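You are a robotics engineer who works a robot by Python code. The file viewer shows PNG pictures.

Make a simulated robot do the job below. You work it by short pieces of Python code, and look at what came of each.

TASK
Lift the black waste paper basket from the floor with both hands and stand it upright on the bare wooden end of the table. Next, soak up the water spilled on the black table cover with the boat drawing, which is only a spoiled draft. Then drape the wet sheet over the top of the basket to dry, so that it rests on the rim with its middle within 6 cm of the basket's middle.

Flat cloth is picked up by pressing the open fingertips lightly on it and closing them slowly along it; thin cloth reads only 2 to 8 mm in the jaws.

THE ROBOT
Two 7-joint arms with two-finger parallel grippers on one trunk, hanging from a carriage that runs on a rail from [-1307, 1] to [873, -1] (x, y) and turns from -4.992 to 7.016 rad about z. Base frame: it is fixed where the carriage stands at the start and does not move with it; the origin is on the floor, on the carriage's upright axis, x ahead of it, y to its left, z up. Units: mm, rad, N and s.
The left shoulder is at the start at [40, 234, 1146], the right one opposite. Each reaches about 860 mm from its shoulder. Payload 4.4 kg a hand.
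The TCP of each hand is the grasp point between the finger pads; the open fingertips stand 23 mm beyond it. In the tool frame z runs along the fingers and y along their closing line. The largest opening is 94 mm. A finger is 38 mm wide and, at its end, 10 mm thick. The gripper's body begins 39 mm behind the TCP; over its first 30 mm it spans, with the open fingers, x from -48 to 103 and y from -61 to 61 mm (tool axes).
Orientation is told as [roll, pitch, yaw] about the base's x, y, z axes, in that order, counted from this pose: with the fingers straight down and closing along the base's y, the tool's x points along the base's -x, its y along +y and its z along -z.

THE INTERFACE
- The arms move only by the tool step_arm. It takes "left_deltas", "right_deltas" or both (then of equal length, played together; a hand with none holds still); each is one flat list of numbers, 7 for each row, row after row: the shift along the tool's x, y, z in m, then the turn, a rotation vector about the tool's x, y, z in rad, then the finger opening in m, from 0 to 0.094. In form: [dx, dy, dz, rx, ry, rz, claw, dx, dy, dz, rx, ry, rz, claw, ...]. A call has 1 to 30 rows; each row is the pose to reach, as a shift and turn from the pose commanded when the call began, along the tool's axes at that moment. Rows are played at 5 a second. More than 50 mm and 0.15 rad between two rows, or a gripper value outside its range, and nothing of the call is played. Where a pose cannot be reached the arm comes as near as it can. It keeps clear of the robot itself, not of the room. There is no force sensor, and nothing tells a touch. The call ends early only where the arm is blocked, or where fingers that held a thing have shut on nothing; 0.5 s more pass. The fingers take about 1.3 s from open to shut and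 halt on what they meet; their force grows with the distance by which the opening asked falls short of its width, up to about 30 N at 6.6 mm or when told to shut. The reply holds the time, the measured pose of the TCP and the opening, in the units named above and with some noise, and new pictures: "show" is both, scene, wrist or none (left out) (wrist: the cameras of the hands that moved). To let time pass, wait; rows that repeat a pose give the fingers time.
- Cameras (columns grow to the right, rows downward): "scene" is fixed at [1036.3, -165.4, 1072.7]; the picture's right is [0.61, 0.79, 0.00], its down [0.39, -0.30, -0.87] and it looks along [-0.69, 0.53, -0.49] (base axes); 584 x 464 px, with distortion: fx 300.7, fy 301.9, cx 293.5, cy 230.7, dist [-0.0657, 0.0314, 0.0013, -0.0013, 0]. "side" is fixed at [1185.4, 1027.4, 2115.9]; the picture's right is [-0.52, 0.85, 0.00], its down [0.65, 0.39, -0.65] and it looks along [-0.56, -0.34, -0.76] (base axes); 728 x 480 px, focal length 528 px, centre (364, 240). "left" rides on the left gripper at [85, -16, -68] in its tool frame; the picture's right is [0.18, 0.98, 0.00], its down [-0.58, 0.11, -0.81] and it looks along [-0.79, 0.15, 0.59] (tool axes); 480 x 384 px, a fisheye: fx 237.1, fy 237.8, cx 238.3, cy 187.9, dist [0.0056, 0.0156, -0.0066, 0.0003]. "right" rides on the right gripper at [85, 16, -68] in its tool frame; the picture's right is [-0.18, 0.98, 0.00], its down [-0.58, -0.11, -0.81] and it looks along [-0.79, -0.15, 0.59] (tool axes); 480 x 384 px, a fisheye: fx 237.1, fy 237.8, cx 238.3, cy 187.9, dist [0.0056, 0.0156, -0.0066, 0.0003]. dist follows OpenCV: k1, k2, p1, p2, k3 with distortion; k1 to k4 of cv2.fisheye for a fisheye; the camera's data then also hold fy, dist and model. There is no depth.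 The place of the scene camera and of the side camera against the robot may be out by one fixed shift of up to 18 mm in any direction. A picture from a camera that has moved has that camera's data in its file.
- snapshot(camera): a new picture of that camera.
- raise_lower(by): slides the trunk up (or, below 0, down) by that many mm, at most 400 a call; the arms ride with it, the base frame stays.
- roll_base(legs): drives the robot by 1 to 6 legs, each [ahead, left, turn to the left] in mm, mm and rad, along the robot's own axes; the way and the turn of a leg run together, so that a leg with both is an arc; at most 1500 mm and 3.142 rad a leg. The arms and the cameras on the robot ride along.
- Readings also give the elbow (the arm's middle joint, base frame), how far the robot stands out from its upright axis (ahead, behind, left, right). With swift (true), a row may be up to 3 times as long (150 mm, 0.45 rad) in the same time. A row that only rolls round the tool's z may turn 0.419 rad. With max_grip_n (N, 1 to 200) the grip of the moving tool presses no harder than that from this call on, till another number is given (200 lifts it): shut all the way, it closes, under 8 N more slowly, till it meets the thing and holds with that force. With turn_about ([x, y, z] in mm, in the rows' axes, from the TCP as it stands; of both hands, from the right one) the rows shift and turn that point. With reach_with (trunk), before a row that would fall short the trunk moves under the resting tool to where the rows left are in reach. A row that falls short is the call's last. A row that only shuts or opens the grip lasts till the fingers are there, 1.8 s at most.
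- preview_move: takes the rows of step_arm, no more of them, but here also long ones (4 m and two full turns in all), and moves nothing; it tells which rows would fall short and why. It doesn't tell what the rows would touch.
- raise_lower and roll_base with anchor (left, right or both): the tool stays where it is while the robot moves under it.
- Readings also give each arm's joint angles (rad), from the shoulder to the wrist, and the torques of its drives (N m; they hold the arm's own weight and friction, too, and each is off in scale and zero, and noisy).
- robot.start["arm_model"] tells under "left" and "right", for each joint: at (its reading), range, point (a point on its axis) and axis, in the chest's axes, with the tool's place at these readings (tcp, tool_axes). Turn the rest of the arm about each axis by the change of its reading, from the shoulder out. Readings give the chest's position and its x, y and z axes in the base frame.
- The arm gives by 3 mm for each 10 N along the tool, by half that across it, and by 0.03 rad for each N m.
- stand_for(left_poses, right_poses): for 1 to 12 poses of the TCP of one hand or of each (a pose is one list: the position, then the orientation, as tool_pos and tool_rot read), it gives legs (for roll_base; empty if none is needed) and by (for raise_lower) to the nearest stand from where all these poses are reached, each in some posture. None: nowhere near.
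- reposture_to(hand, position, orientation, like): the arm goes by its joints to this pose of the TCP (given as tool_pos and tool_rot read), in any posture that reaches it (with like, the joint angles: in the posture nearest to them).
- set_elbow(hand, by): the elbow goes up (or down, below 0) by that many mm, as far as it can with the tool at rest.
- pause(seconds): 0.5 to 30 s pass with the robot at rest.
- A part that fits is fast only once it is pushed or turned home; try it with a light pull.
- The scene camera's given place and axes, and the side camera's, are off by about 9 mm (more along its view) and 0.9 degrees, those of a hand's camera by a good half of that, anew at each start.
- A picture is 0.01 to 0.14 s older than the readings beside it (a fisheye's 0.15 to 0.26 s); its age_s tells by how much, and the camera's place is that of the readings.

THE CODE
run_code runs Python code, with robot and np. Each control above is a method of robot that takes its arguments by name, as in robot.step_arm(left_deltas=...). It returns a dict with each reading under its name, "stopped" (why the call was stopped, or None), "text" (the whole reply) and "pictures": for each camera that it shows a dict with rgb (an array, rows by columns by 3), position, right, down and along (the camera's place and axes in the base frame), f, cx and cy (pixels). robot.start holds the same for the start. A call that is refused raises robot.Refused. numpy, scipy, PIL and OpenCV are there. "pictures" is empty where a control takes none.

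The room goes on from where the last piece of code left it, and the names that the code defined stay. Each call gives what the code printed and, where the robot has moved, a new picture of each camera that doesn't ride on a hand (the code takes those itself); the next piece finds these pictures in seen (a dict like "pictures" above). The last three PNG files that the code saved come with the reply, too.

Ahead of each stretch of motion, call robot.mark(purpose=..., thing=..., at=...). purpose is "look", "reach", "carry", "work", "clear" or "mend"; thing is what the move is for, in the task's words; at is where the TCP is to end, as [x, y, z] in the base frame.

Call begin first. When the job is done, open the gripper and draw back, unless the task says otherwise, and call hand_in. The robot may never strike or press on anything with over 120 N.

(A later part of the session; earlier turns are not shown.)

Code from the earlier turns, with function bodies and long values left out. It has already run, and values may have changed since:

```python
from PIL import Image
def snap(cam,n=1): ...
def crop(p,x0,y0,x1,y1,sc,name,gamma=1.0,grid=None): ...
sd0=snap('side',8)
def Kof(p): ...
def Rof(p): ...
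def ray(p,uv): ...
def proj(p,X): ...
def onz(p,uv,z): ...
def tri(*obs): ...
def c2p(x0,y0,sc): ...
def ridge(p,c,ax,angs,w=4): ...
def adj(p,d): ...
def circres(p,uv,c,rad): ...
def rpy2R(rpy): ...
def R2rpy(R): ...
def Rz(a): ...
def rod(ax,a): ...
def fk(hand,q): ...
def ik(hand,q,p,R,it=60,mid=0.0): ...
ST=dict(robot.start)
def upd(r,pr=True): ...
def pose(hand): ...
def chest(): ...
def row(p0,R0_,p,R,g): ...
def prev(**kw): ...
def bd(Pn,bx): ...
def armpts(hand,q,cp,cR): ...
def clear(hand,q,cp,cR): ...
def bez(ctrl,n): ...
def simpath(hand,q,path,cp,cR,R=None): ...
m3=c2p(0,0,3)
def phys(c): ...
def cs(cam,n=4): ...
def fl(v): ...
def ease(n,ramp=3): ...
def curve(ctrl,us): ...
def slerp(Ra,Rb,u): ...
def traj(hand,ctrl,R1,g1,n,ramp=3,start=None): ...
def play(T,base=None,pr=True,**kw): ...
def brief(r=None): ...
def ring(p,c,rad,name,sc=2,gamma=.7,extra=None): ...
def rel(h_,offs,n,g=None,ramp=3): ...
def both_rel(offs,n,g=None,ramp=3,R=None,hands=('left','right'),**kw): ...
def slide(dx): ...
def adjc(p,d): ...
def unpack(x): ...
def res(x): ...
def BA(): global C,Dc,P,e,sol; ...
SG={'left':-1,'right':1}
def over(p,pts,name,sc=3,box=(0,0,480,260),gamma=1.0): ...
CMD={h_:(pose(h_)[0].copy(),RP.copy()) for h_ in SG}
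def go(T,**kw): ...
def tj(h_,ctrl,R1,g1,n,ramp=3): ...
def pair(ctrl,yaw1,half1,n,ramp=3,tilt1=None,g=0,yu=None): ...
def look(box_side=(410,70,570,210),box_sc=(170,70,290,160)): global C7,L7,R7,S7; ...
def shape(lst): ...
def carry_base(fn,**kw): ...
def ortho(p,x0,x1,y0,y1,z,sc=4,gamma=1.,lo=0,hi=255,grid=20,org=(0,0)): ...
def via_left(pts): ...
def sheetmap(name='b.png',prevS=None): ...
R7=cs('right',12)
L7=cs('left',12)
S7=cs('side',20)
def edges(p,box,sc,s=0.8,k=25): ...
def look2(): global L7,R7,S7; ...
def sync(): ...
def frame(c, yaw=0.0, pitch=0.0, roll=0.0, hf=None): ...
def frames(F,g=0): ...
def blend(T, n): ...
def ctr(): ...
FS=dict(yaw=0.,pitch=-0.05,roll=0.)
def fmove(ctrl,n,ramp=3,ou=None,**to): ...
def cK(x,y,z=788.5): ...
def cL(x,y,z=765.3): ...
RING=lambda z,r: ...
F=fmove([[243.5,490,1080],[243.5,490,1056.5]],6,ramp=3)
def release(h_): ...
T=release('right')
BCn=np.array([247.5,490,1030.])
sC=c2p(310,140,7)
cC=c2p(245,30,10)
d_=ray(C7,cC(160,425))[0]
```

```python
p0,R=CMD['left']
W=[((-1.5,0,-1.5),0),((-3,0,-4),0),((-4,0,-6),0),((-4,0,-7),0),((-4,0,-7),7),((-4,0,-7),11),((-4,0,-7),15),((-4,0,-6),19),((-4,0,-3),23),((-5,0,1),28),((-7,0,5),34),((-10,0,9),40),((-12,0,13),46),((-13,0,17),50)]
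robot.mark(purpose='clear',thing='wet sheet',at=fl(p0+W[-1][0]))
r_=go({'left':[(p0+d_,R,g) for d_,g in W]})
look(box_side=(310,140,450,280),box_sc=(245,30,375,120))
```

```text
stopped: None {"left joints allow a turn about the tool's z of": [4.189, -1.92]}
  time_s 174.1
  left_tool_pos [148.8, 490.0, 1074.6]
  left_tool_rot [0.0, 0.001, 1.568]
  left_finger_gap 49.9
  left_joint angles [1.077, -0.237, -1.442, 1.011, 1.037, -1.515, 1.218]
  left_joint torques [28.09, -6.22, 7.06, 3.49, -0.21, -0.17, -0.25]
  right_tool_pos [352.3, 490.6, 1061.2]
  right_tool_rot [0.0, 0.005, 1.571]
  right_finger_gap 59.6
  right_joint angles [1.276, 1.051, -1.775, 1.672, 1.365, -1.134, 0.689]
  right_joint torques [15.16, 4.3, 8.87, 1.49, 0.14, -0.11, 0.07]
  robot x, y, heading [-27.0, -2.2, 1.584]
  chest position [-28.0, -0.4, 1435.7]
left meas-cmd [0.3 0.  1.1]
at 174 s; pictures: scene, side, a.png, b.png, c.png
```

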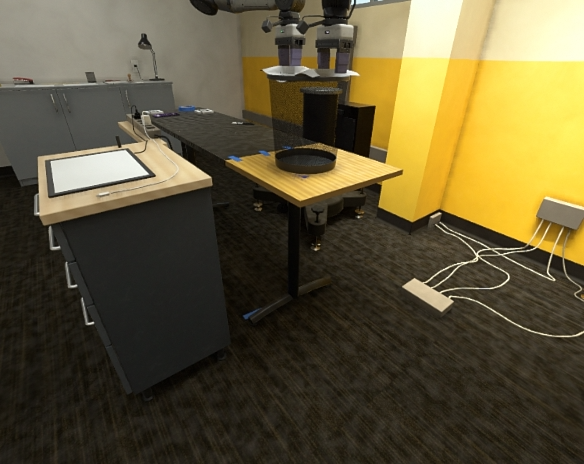

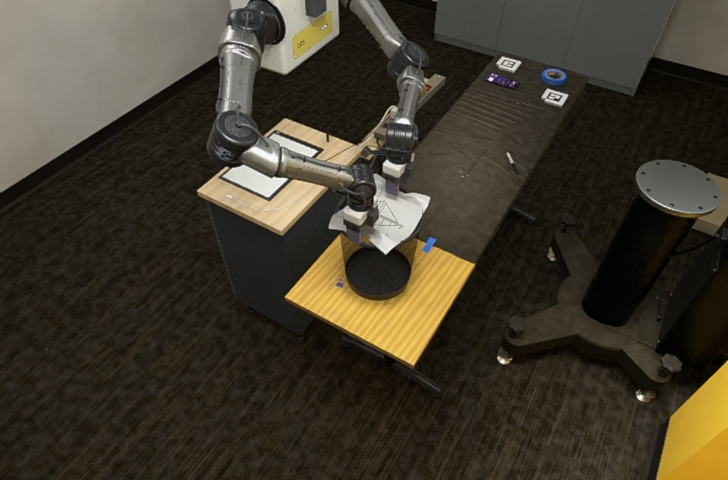

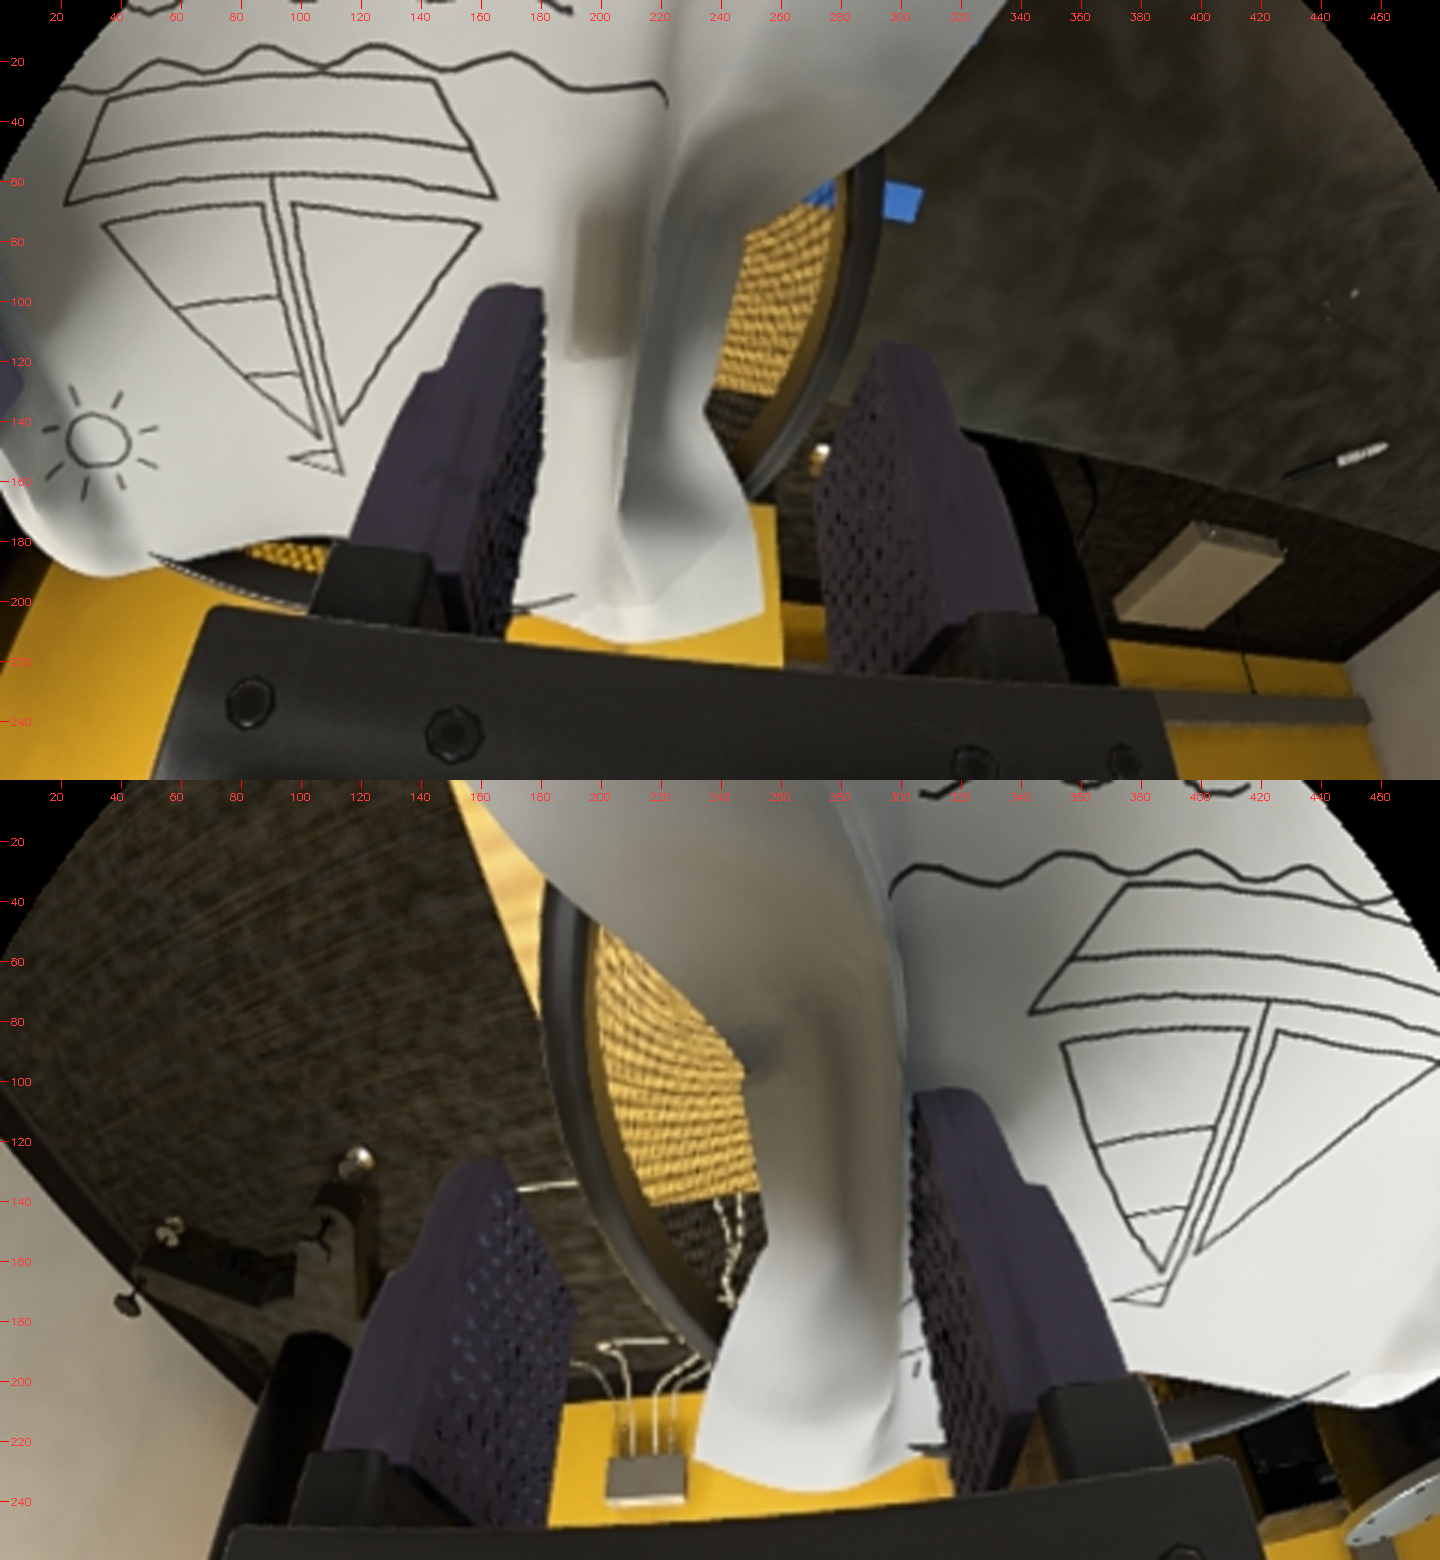

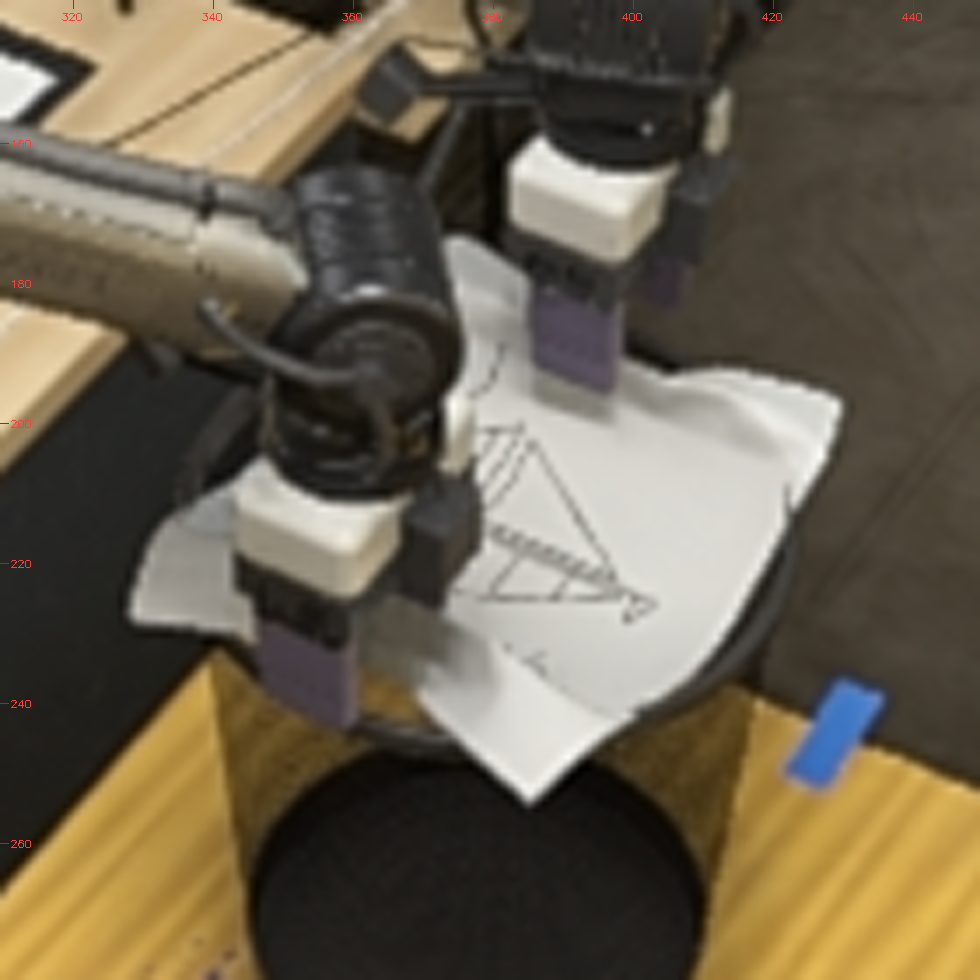

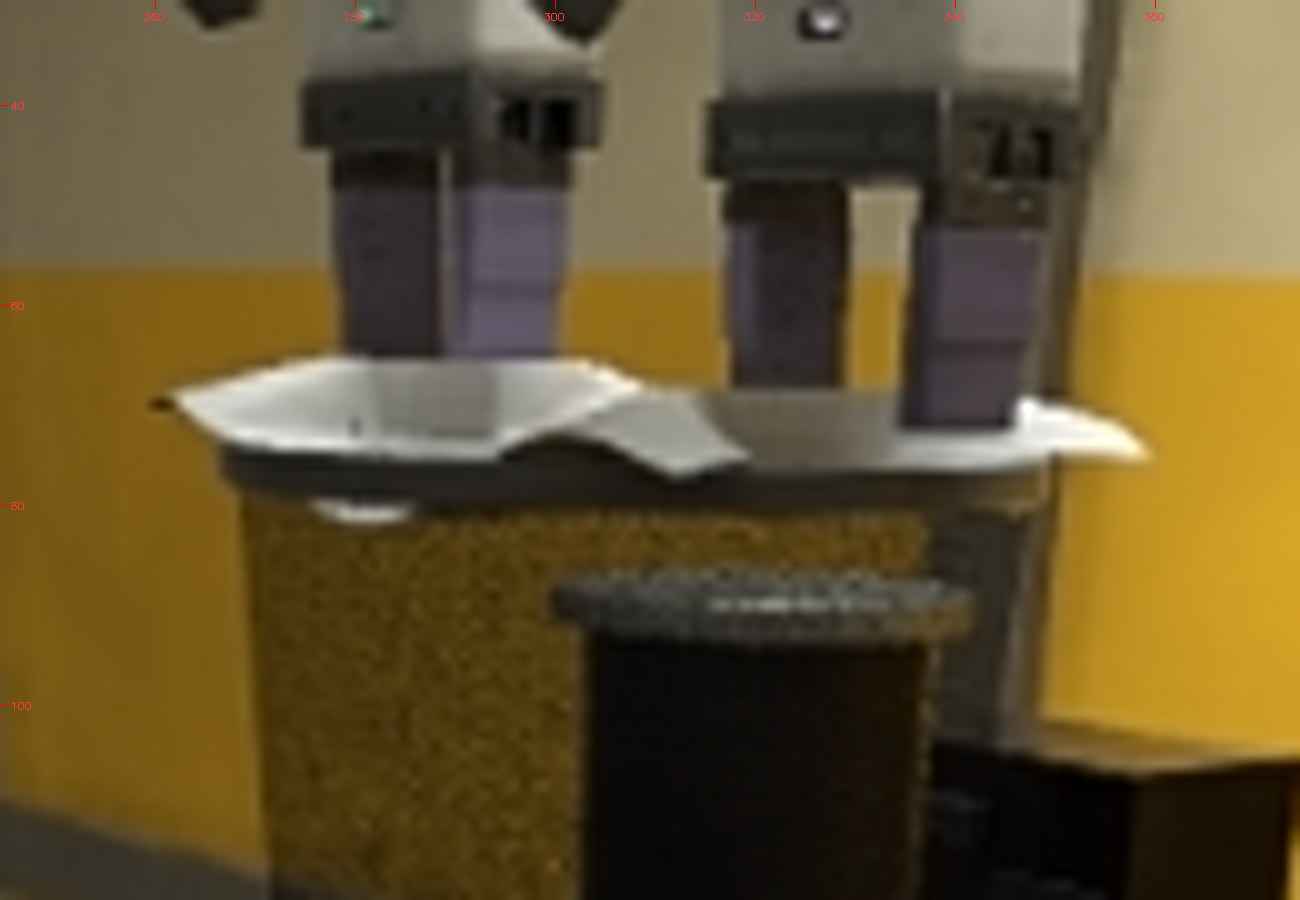

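```python
END={'left':np.array([70,370,1200.]),'right':np.array([370,370,1200.])}
robot.mark(purpose='clear',thing='wet sheet',at=fl(END['right']))
r_=go({h_:tj(h_,[CMD[h_][0]+[0,0,60],CMD[h_][0]+[0,0,110],END[h_]],CMD[h_][1],94,10,ramp=4) for h_ in SG})
La,Ra,Ca=cs('left',4),cs('right',4),cs('scene',6)
r_=upd(robot.pause(seconds=6),False); print(ST['time_s'])
look(box_side=(300,130,500,310),box_sc=(245,50,375,190))
for a_,b_,bx in((Ca,C7,(255,60,365,90)),):
    d_=np.abs(a_['rgb'].astype(float)-b_['rgb']).mean(2)[bx[1]:bx[3],bx[0]:bx[2]]; print(d_.mean(),d_.max())
```

```text
stopped: None {"left joints allow a turn about the tool's z of": [4.712, -1.396], "right joints allow a turn about the tool's z of": [2.094, -3.665]}
  time_s 176.4
  left_tool_pos [70.6, 370.7, 1199.4]
  left_tool_rot [0.002, -0.002, 1.569]
  left_finger_gap 92.3
  left_joint angles [1.234, 0.049, -1.463, 1.838, 1.264, -1.744, 1.733]
  left_joint torques [24.25, -1.59, 10.18, 1.07, -0.15, -0.19, -0.3]
  right_tool_pos [370.3, 369.4, 1199.8]
  right_tool_rot [-0.004, -0.002, 1.571]
  right_finger_gap 94.0
  right_joint angles [1.475, 1.449, -1.71, 2.21, 1.417, -1.391, 0.785]
  right_joint torques [9.33, 1.4, 9.03, 0.89, 0.28, -0.14, 0.13]
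  robot x, y, heading [-27.0, -2.2, 1.584]
  chest position [-27.6, 0.6, 1435.3]
left meas-cmd [ 0.6  0.7 -0.6]
right meas-cmd [ 0.3 -0.6 -0.2]
182.4
0.35909090909090907 4.666666666666667
at 182 s; pictures: scene, side, a.png, b.png, c.png
```

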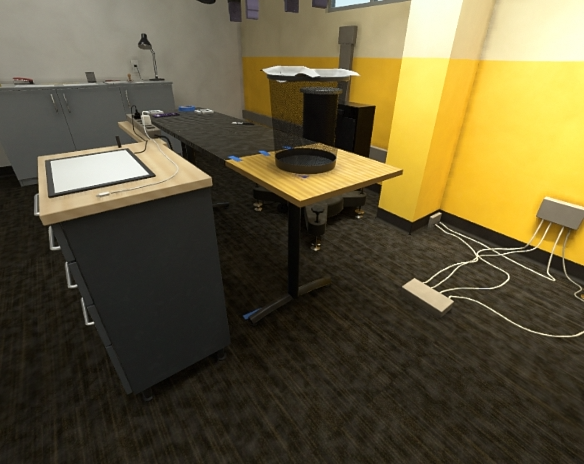

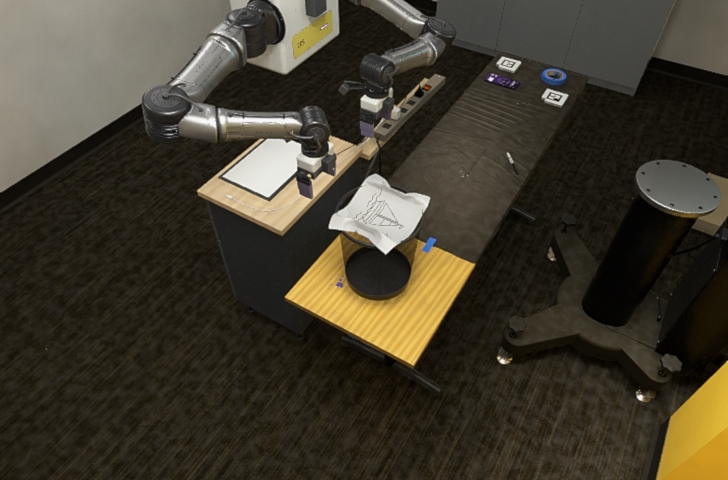

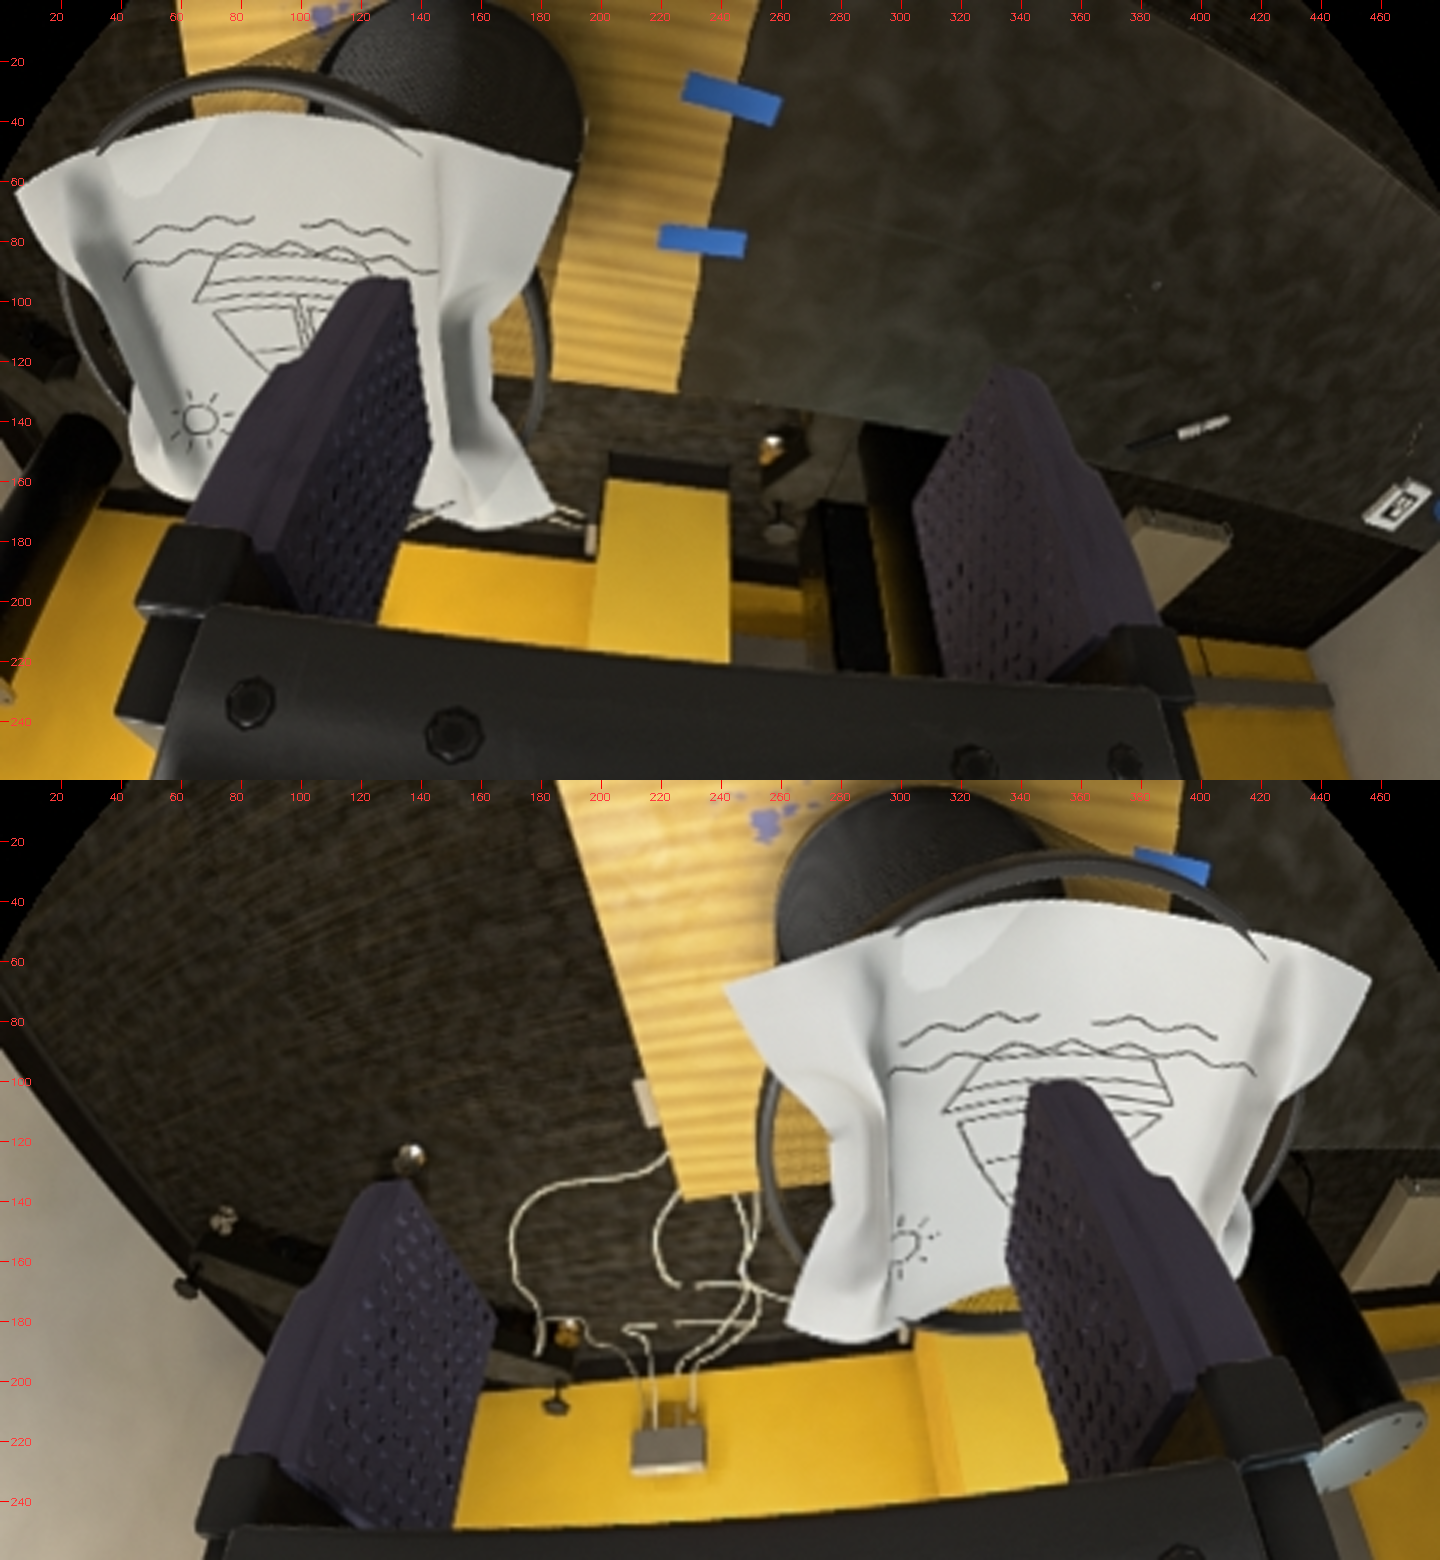

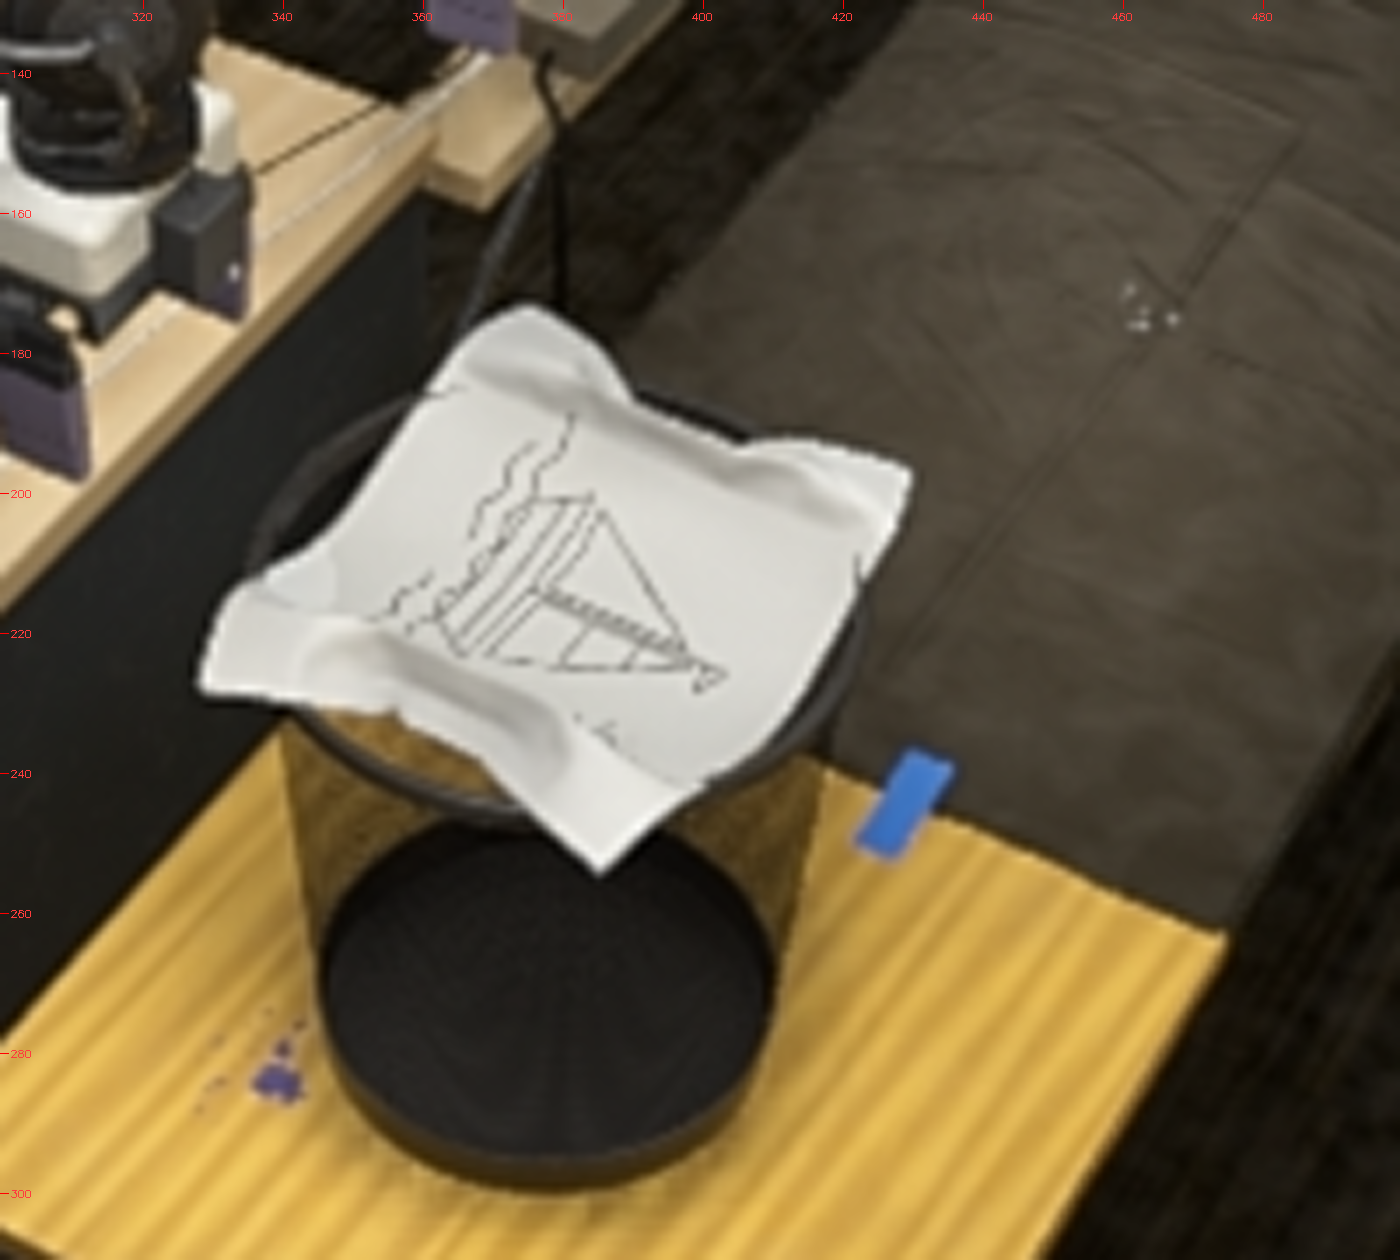

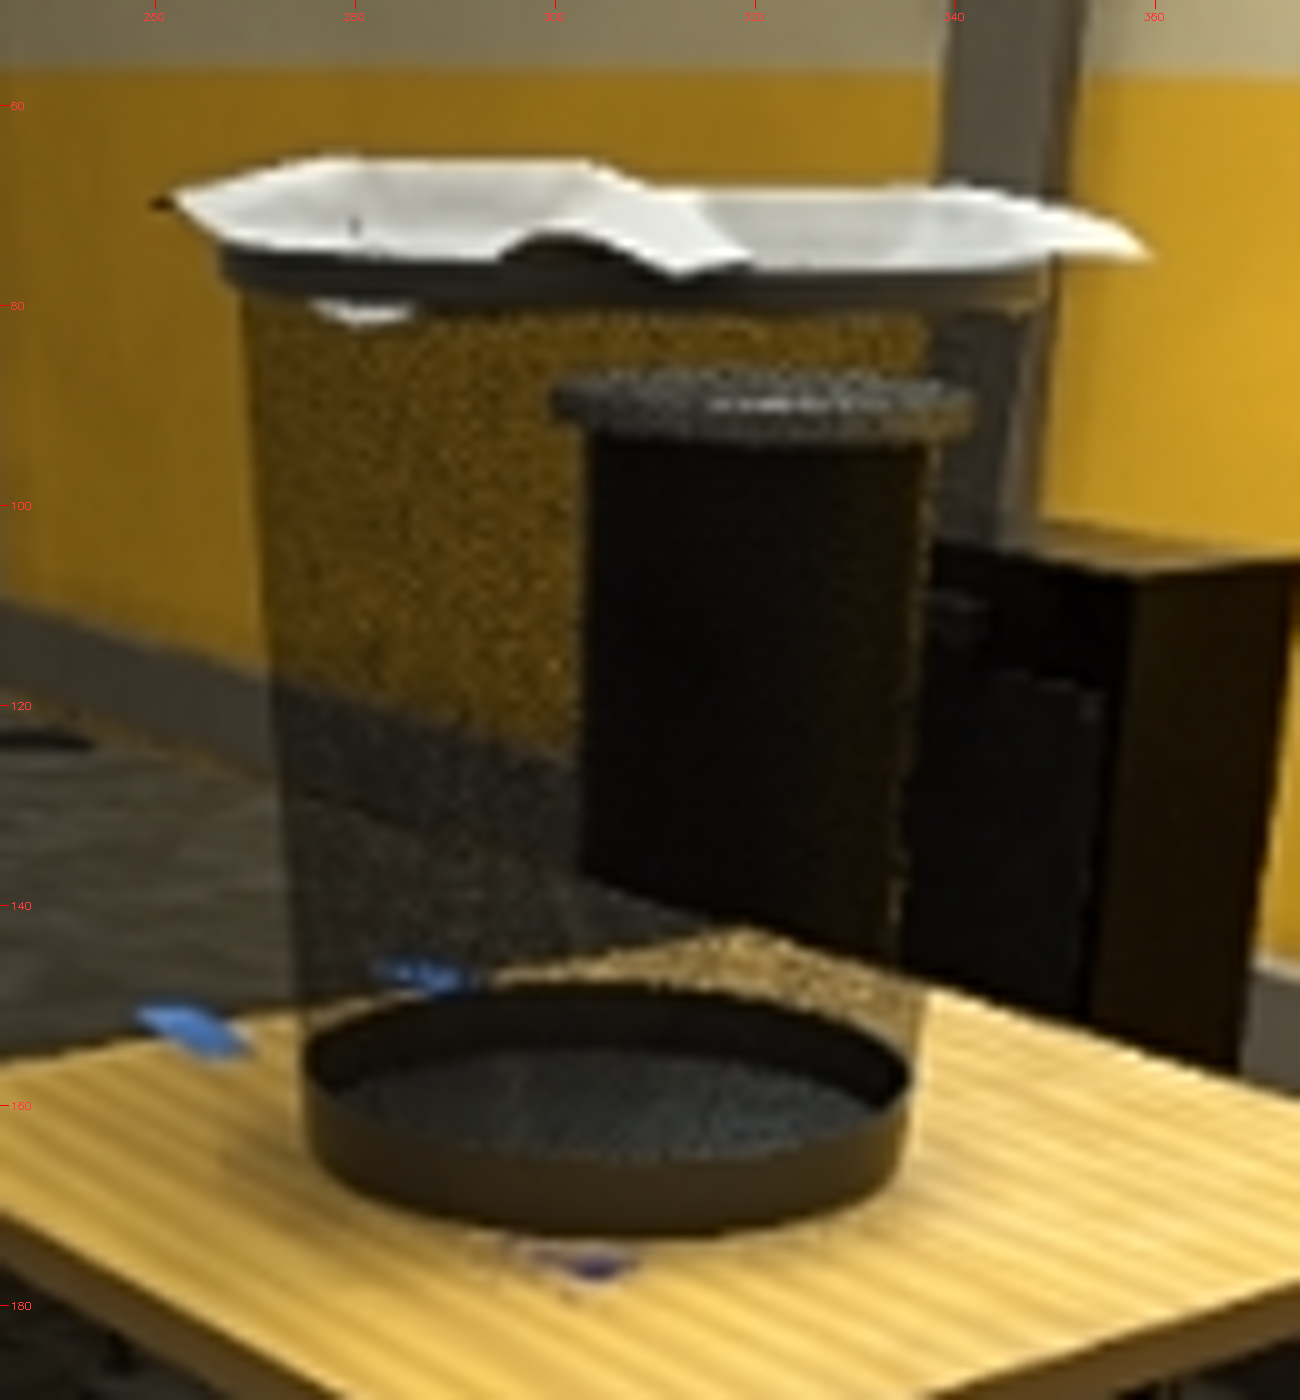

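```python
sD=c2p(300,130,7); rD=lambda x,y:m3(x,y-780)
Q=[tri((L7,m3(14,192)),(R7,rD(723,985)),(S7,sD(197,692))),tri((L7,m3(573,173)),(R7,rD(1372,978))),tri((L7,m3(556,513)),(S7,sD(914,470))),tri((R7,rD(785,1324)),(S7,sD(600,878)))]
for q in Q: print(q[0]-BCn,q[1])
print('middle offset',np.mean([q[0] for q in Q],0)-BCn)
A_=sd0['rgb'].astype(float); B_=S7['rgb'].astype(float); B_*=np.median(A_/np.maximum(B_,1))
Image.fromarray(np.clip(np.abs(A_-B_)*4,0,255).astype(np.uint8)).resize((1456,960)).save('a.png')
```

```text
[129.1 -92.   -2.4] [0.9, 1.1, 0.7]
[-136.1  -94.1    5.3] [0.5, 0.5]
[-134.2   97.3    0.2] [0.7, 0.7]
[130.8  96.7  -0.6] [0.8, 0.8]
middle offset [-2.6    1.975  0.625]
at 182 s; pictures: a.png
```

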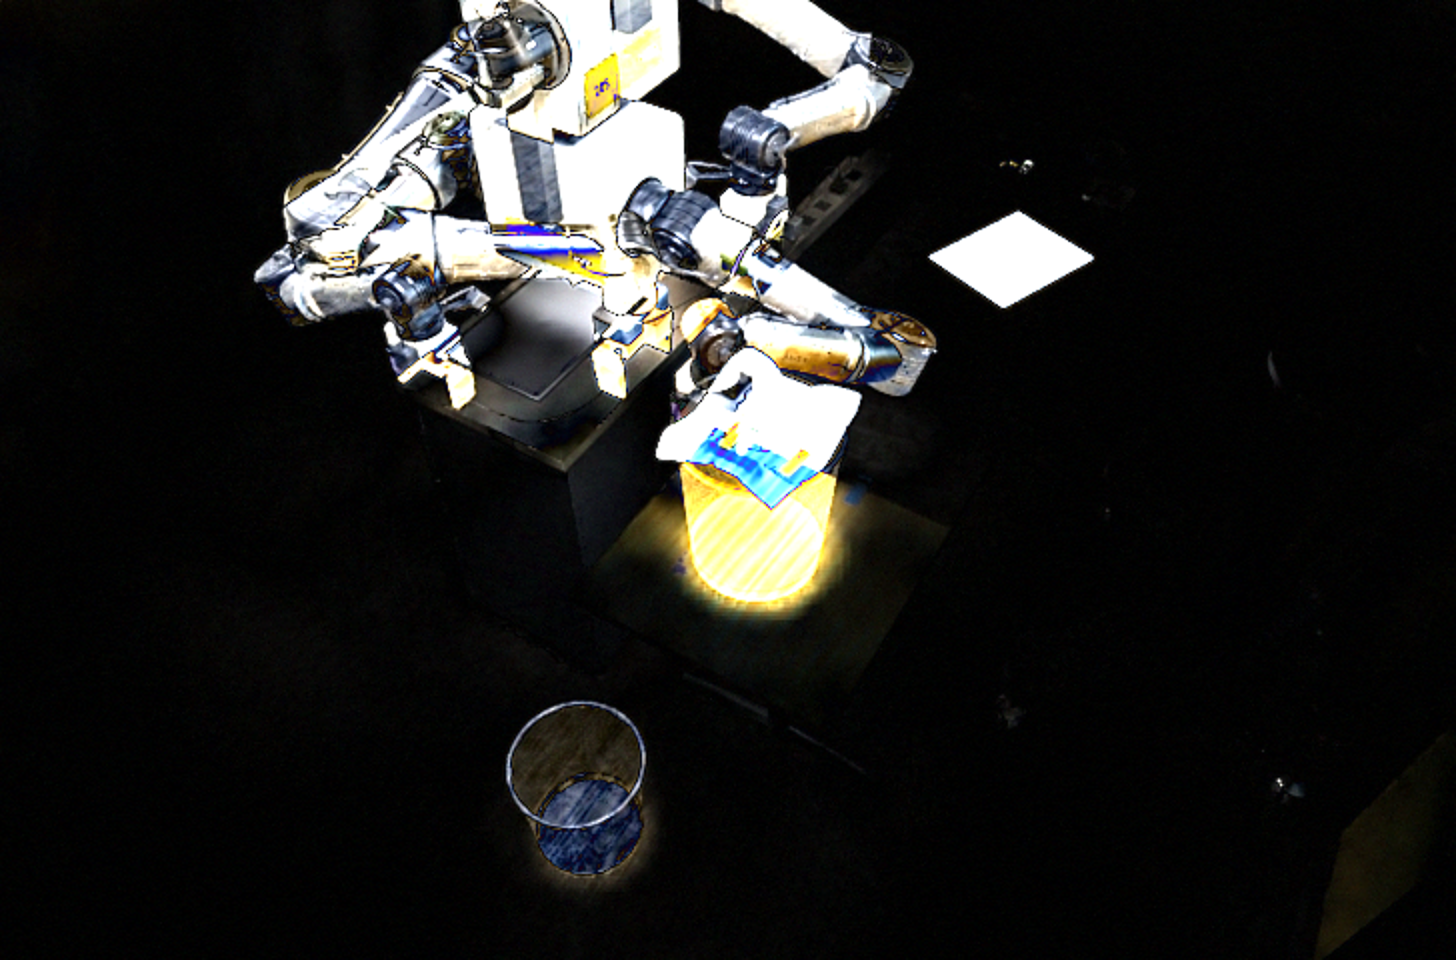

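Request:
hand_in()

```text
Handed in.
```

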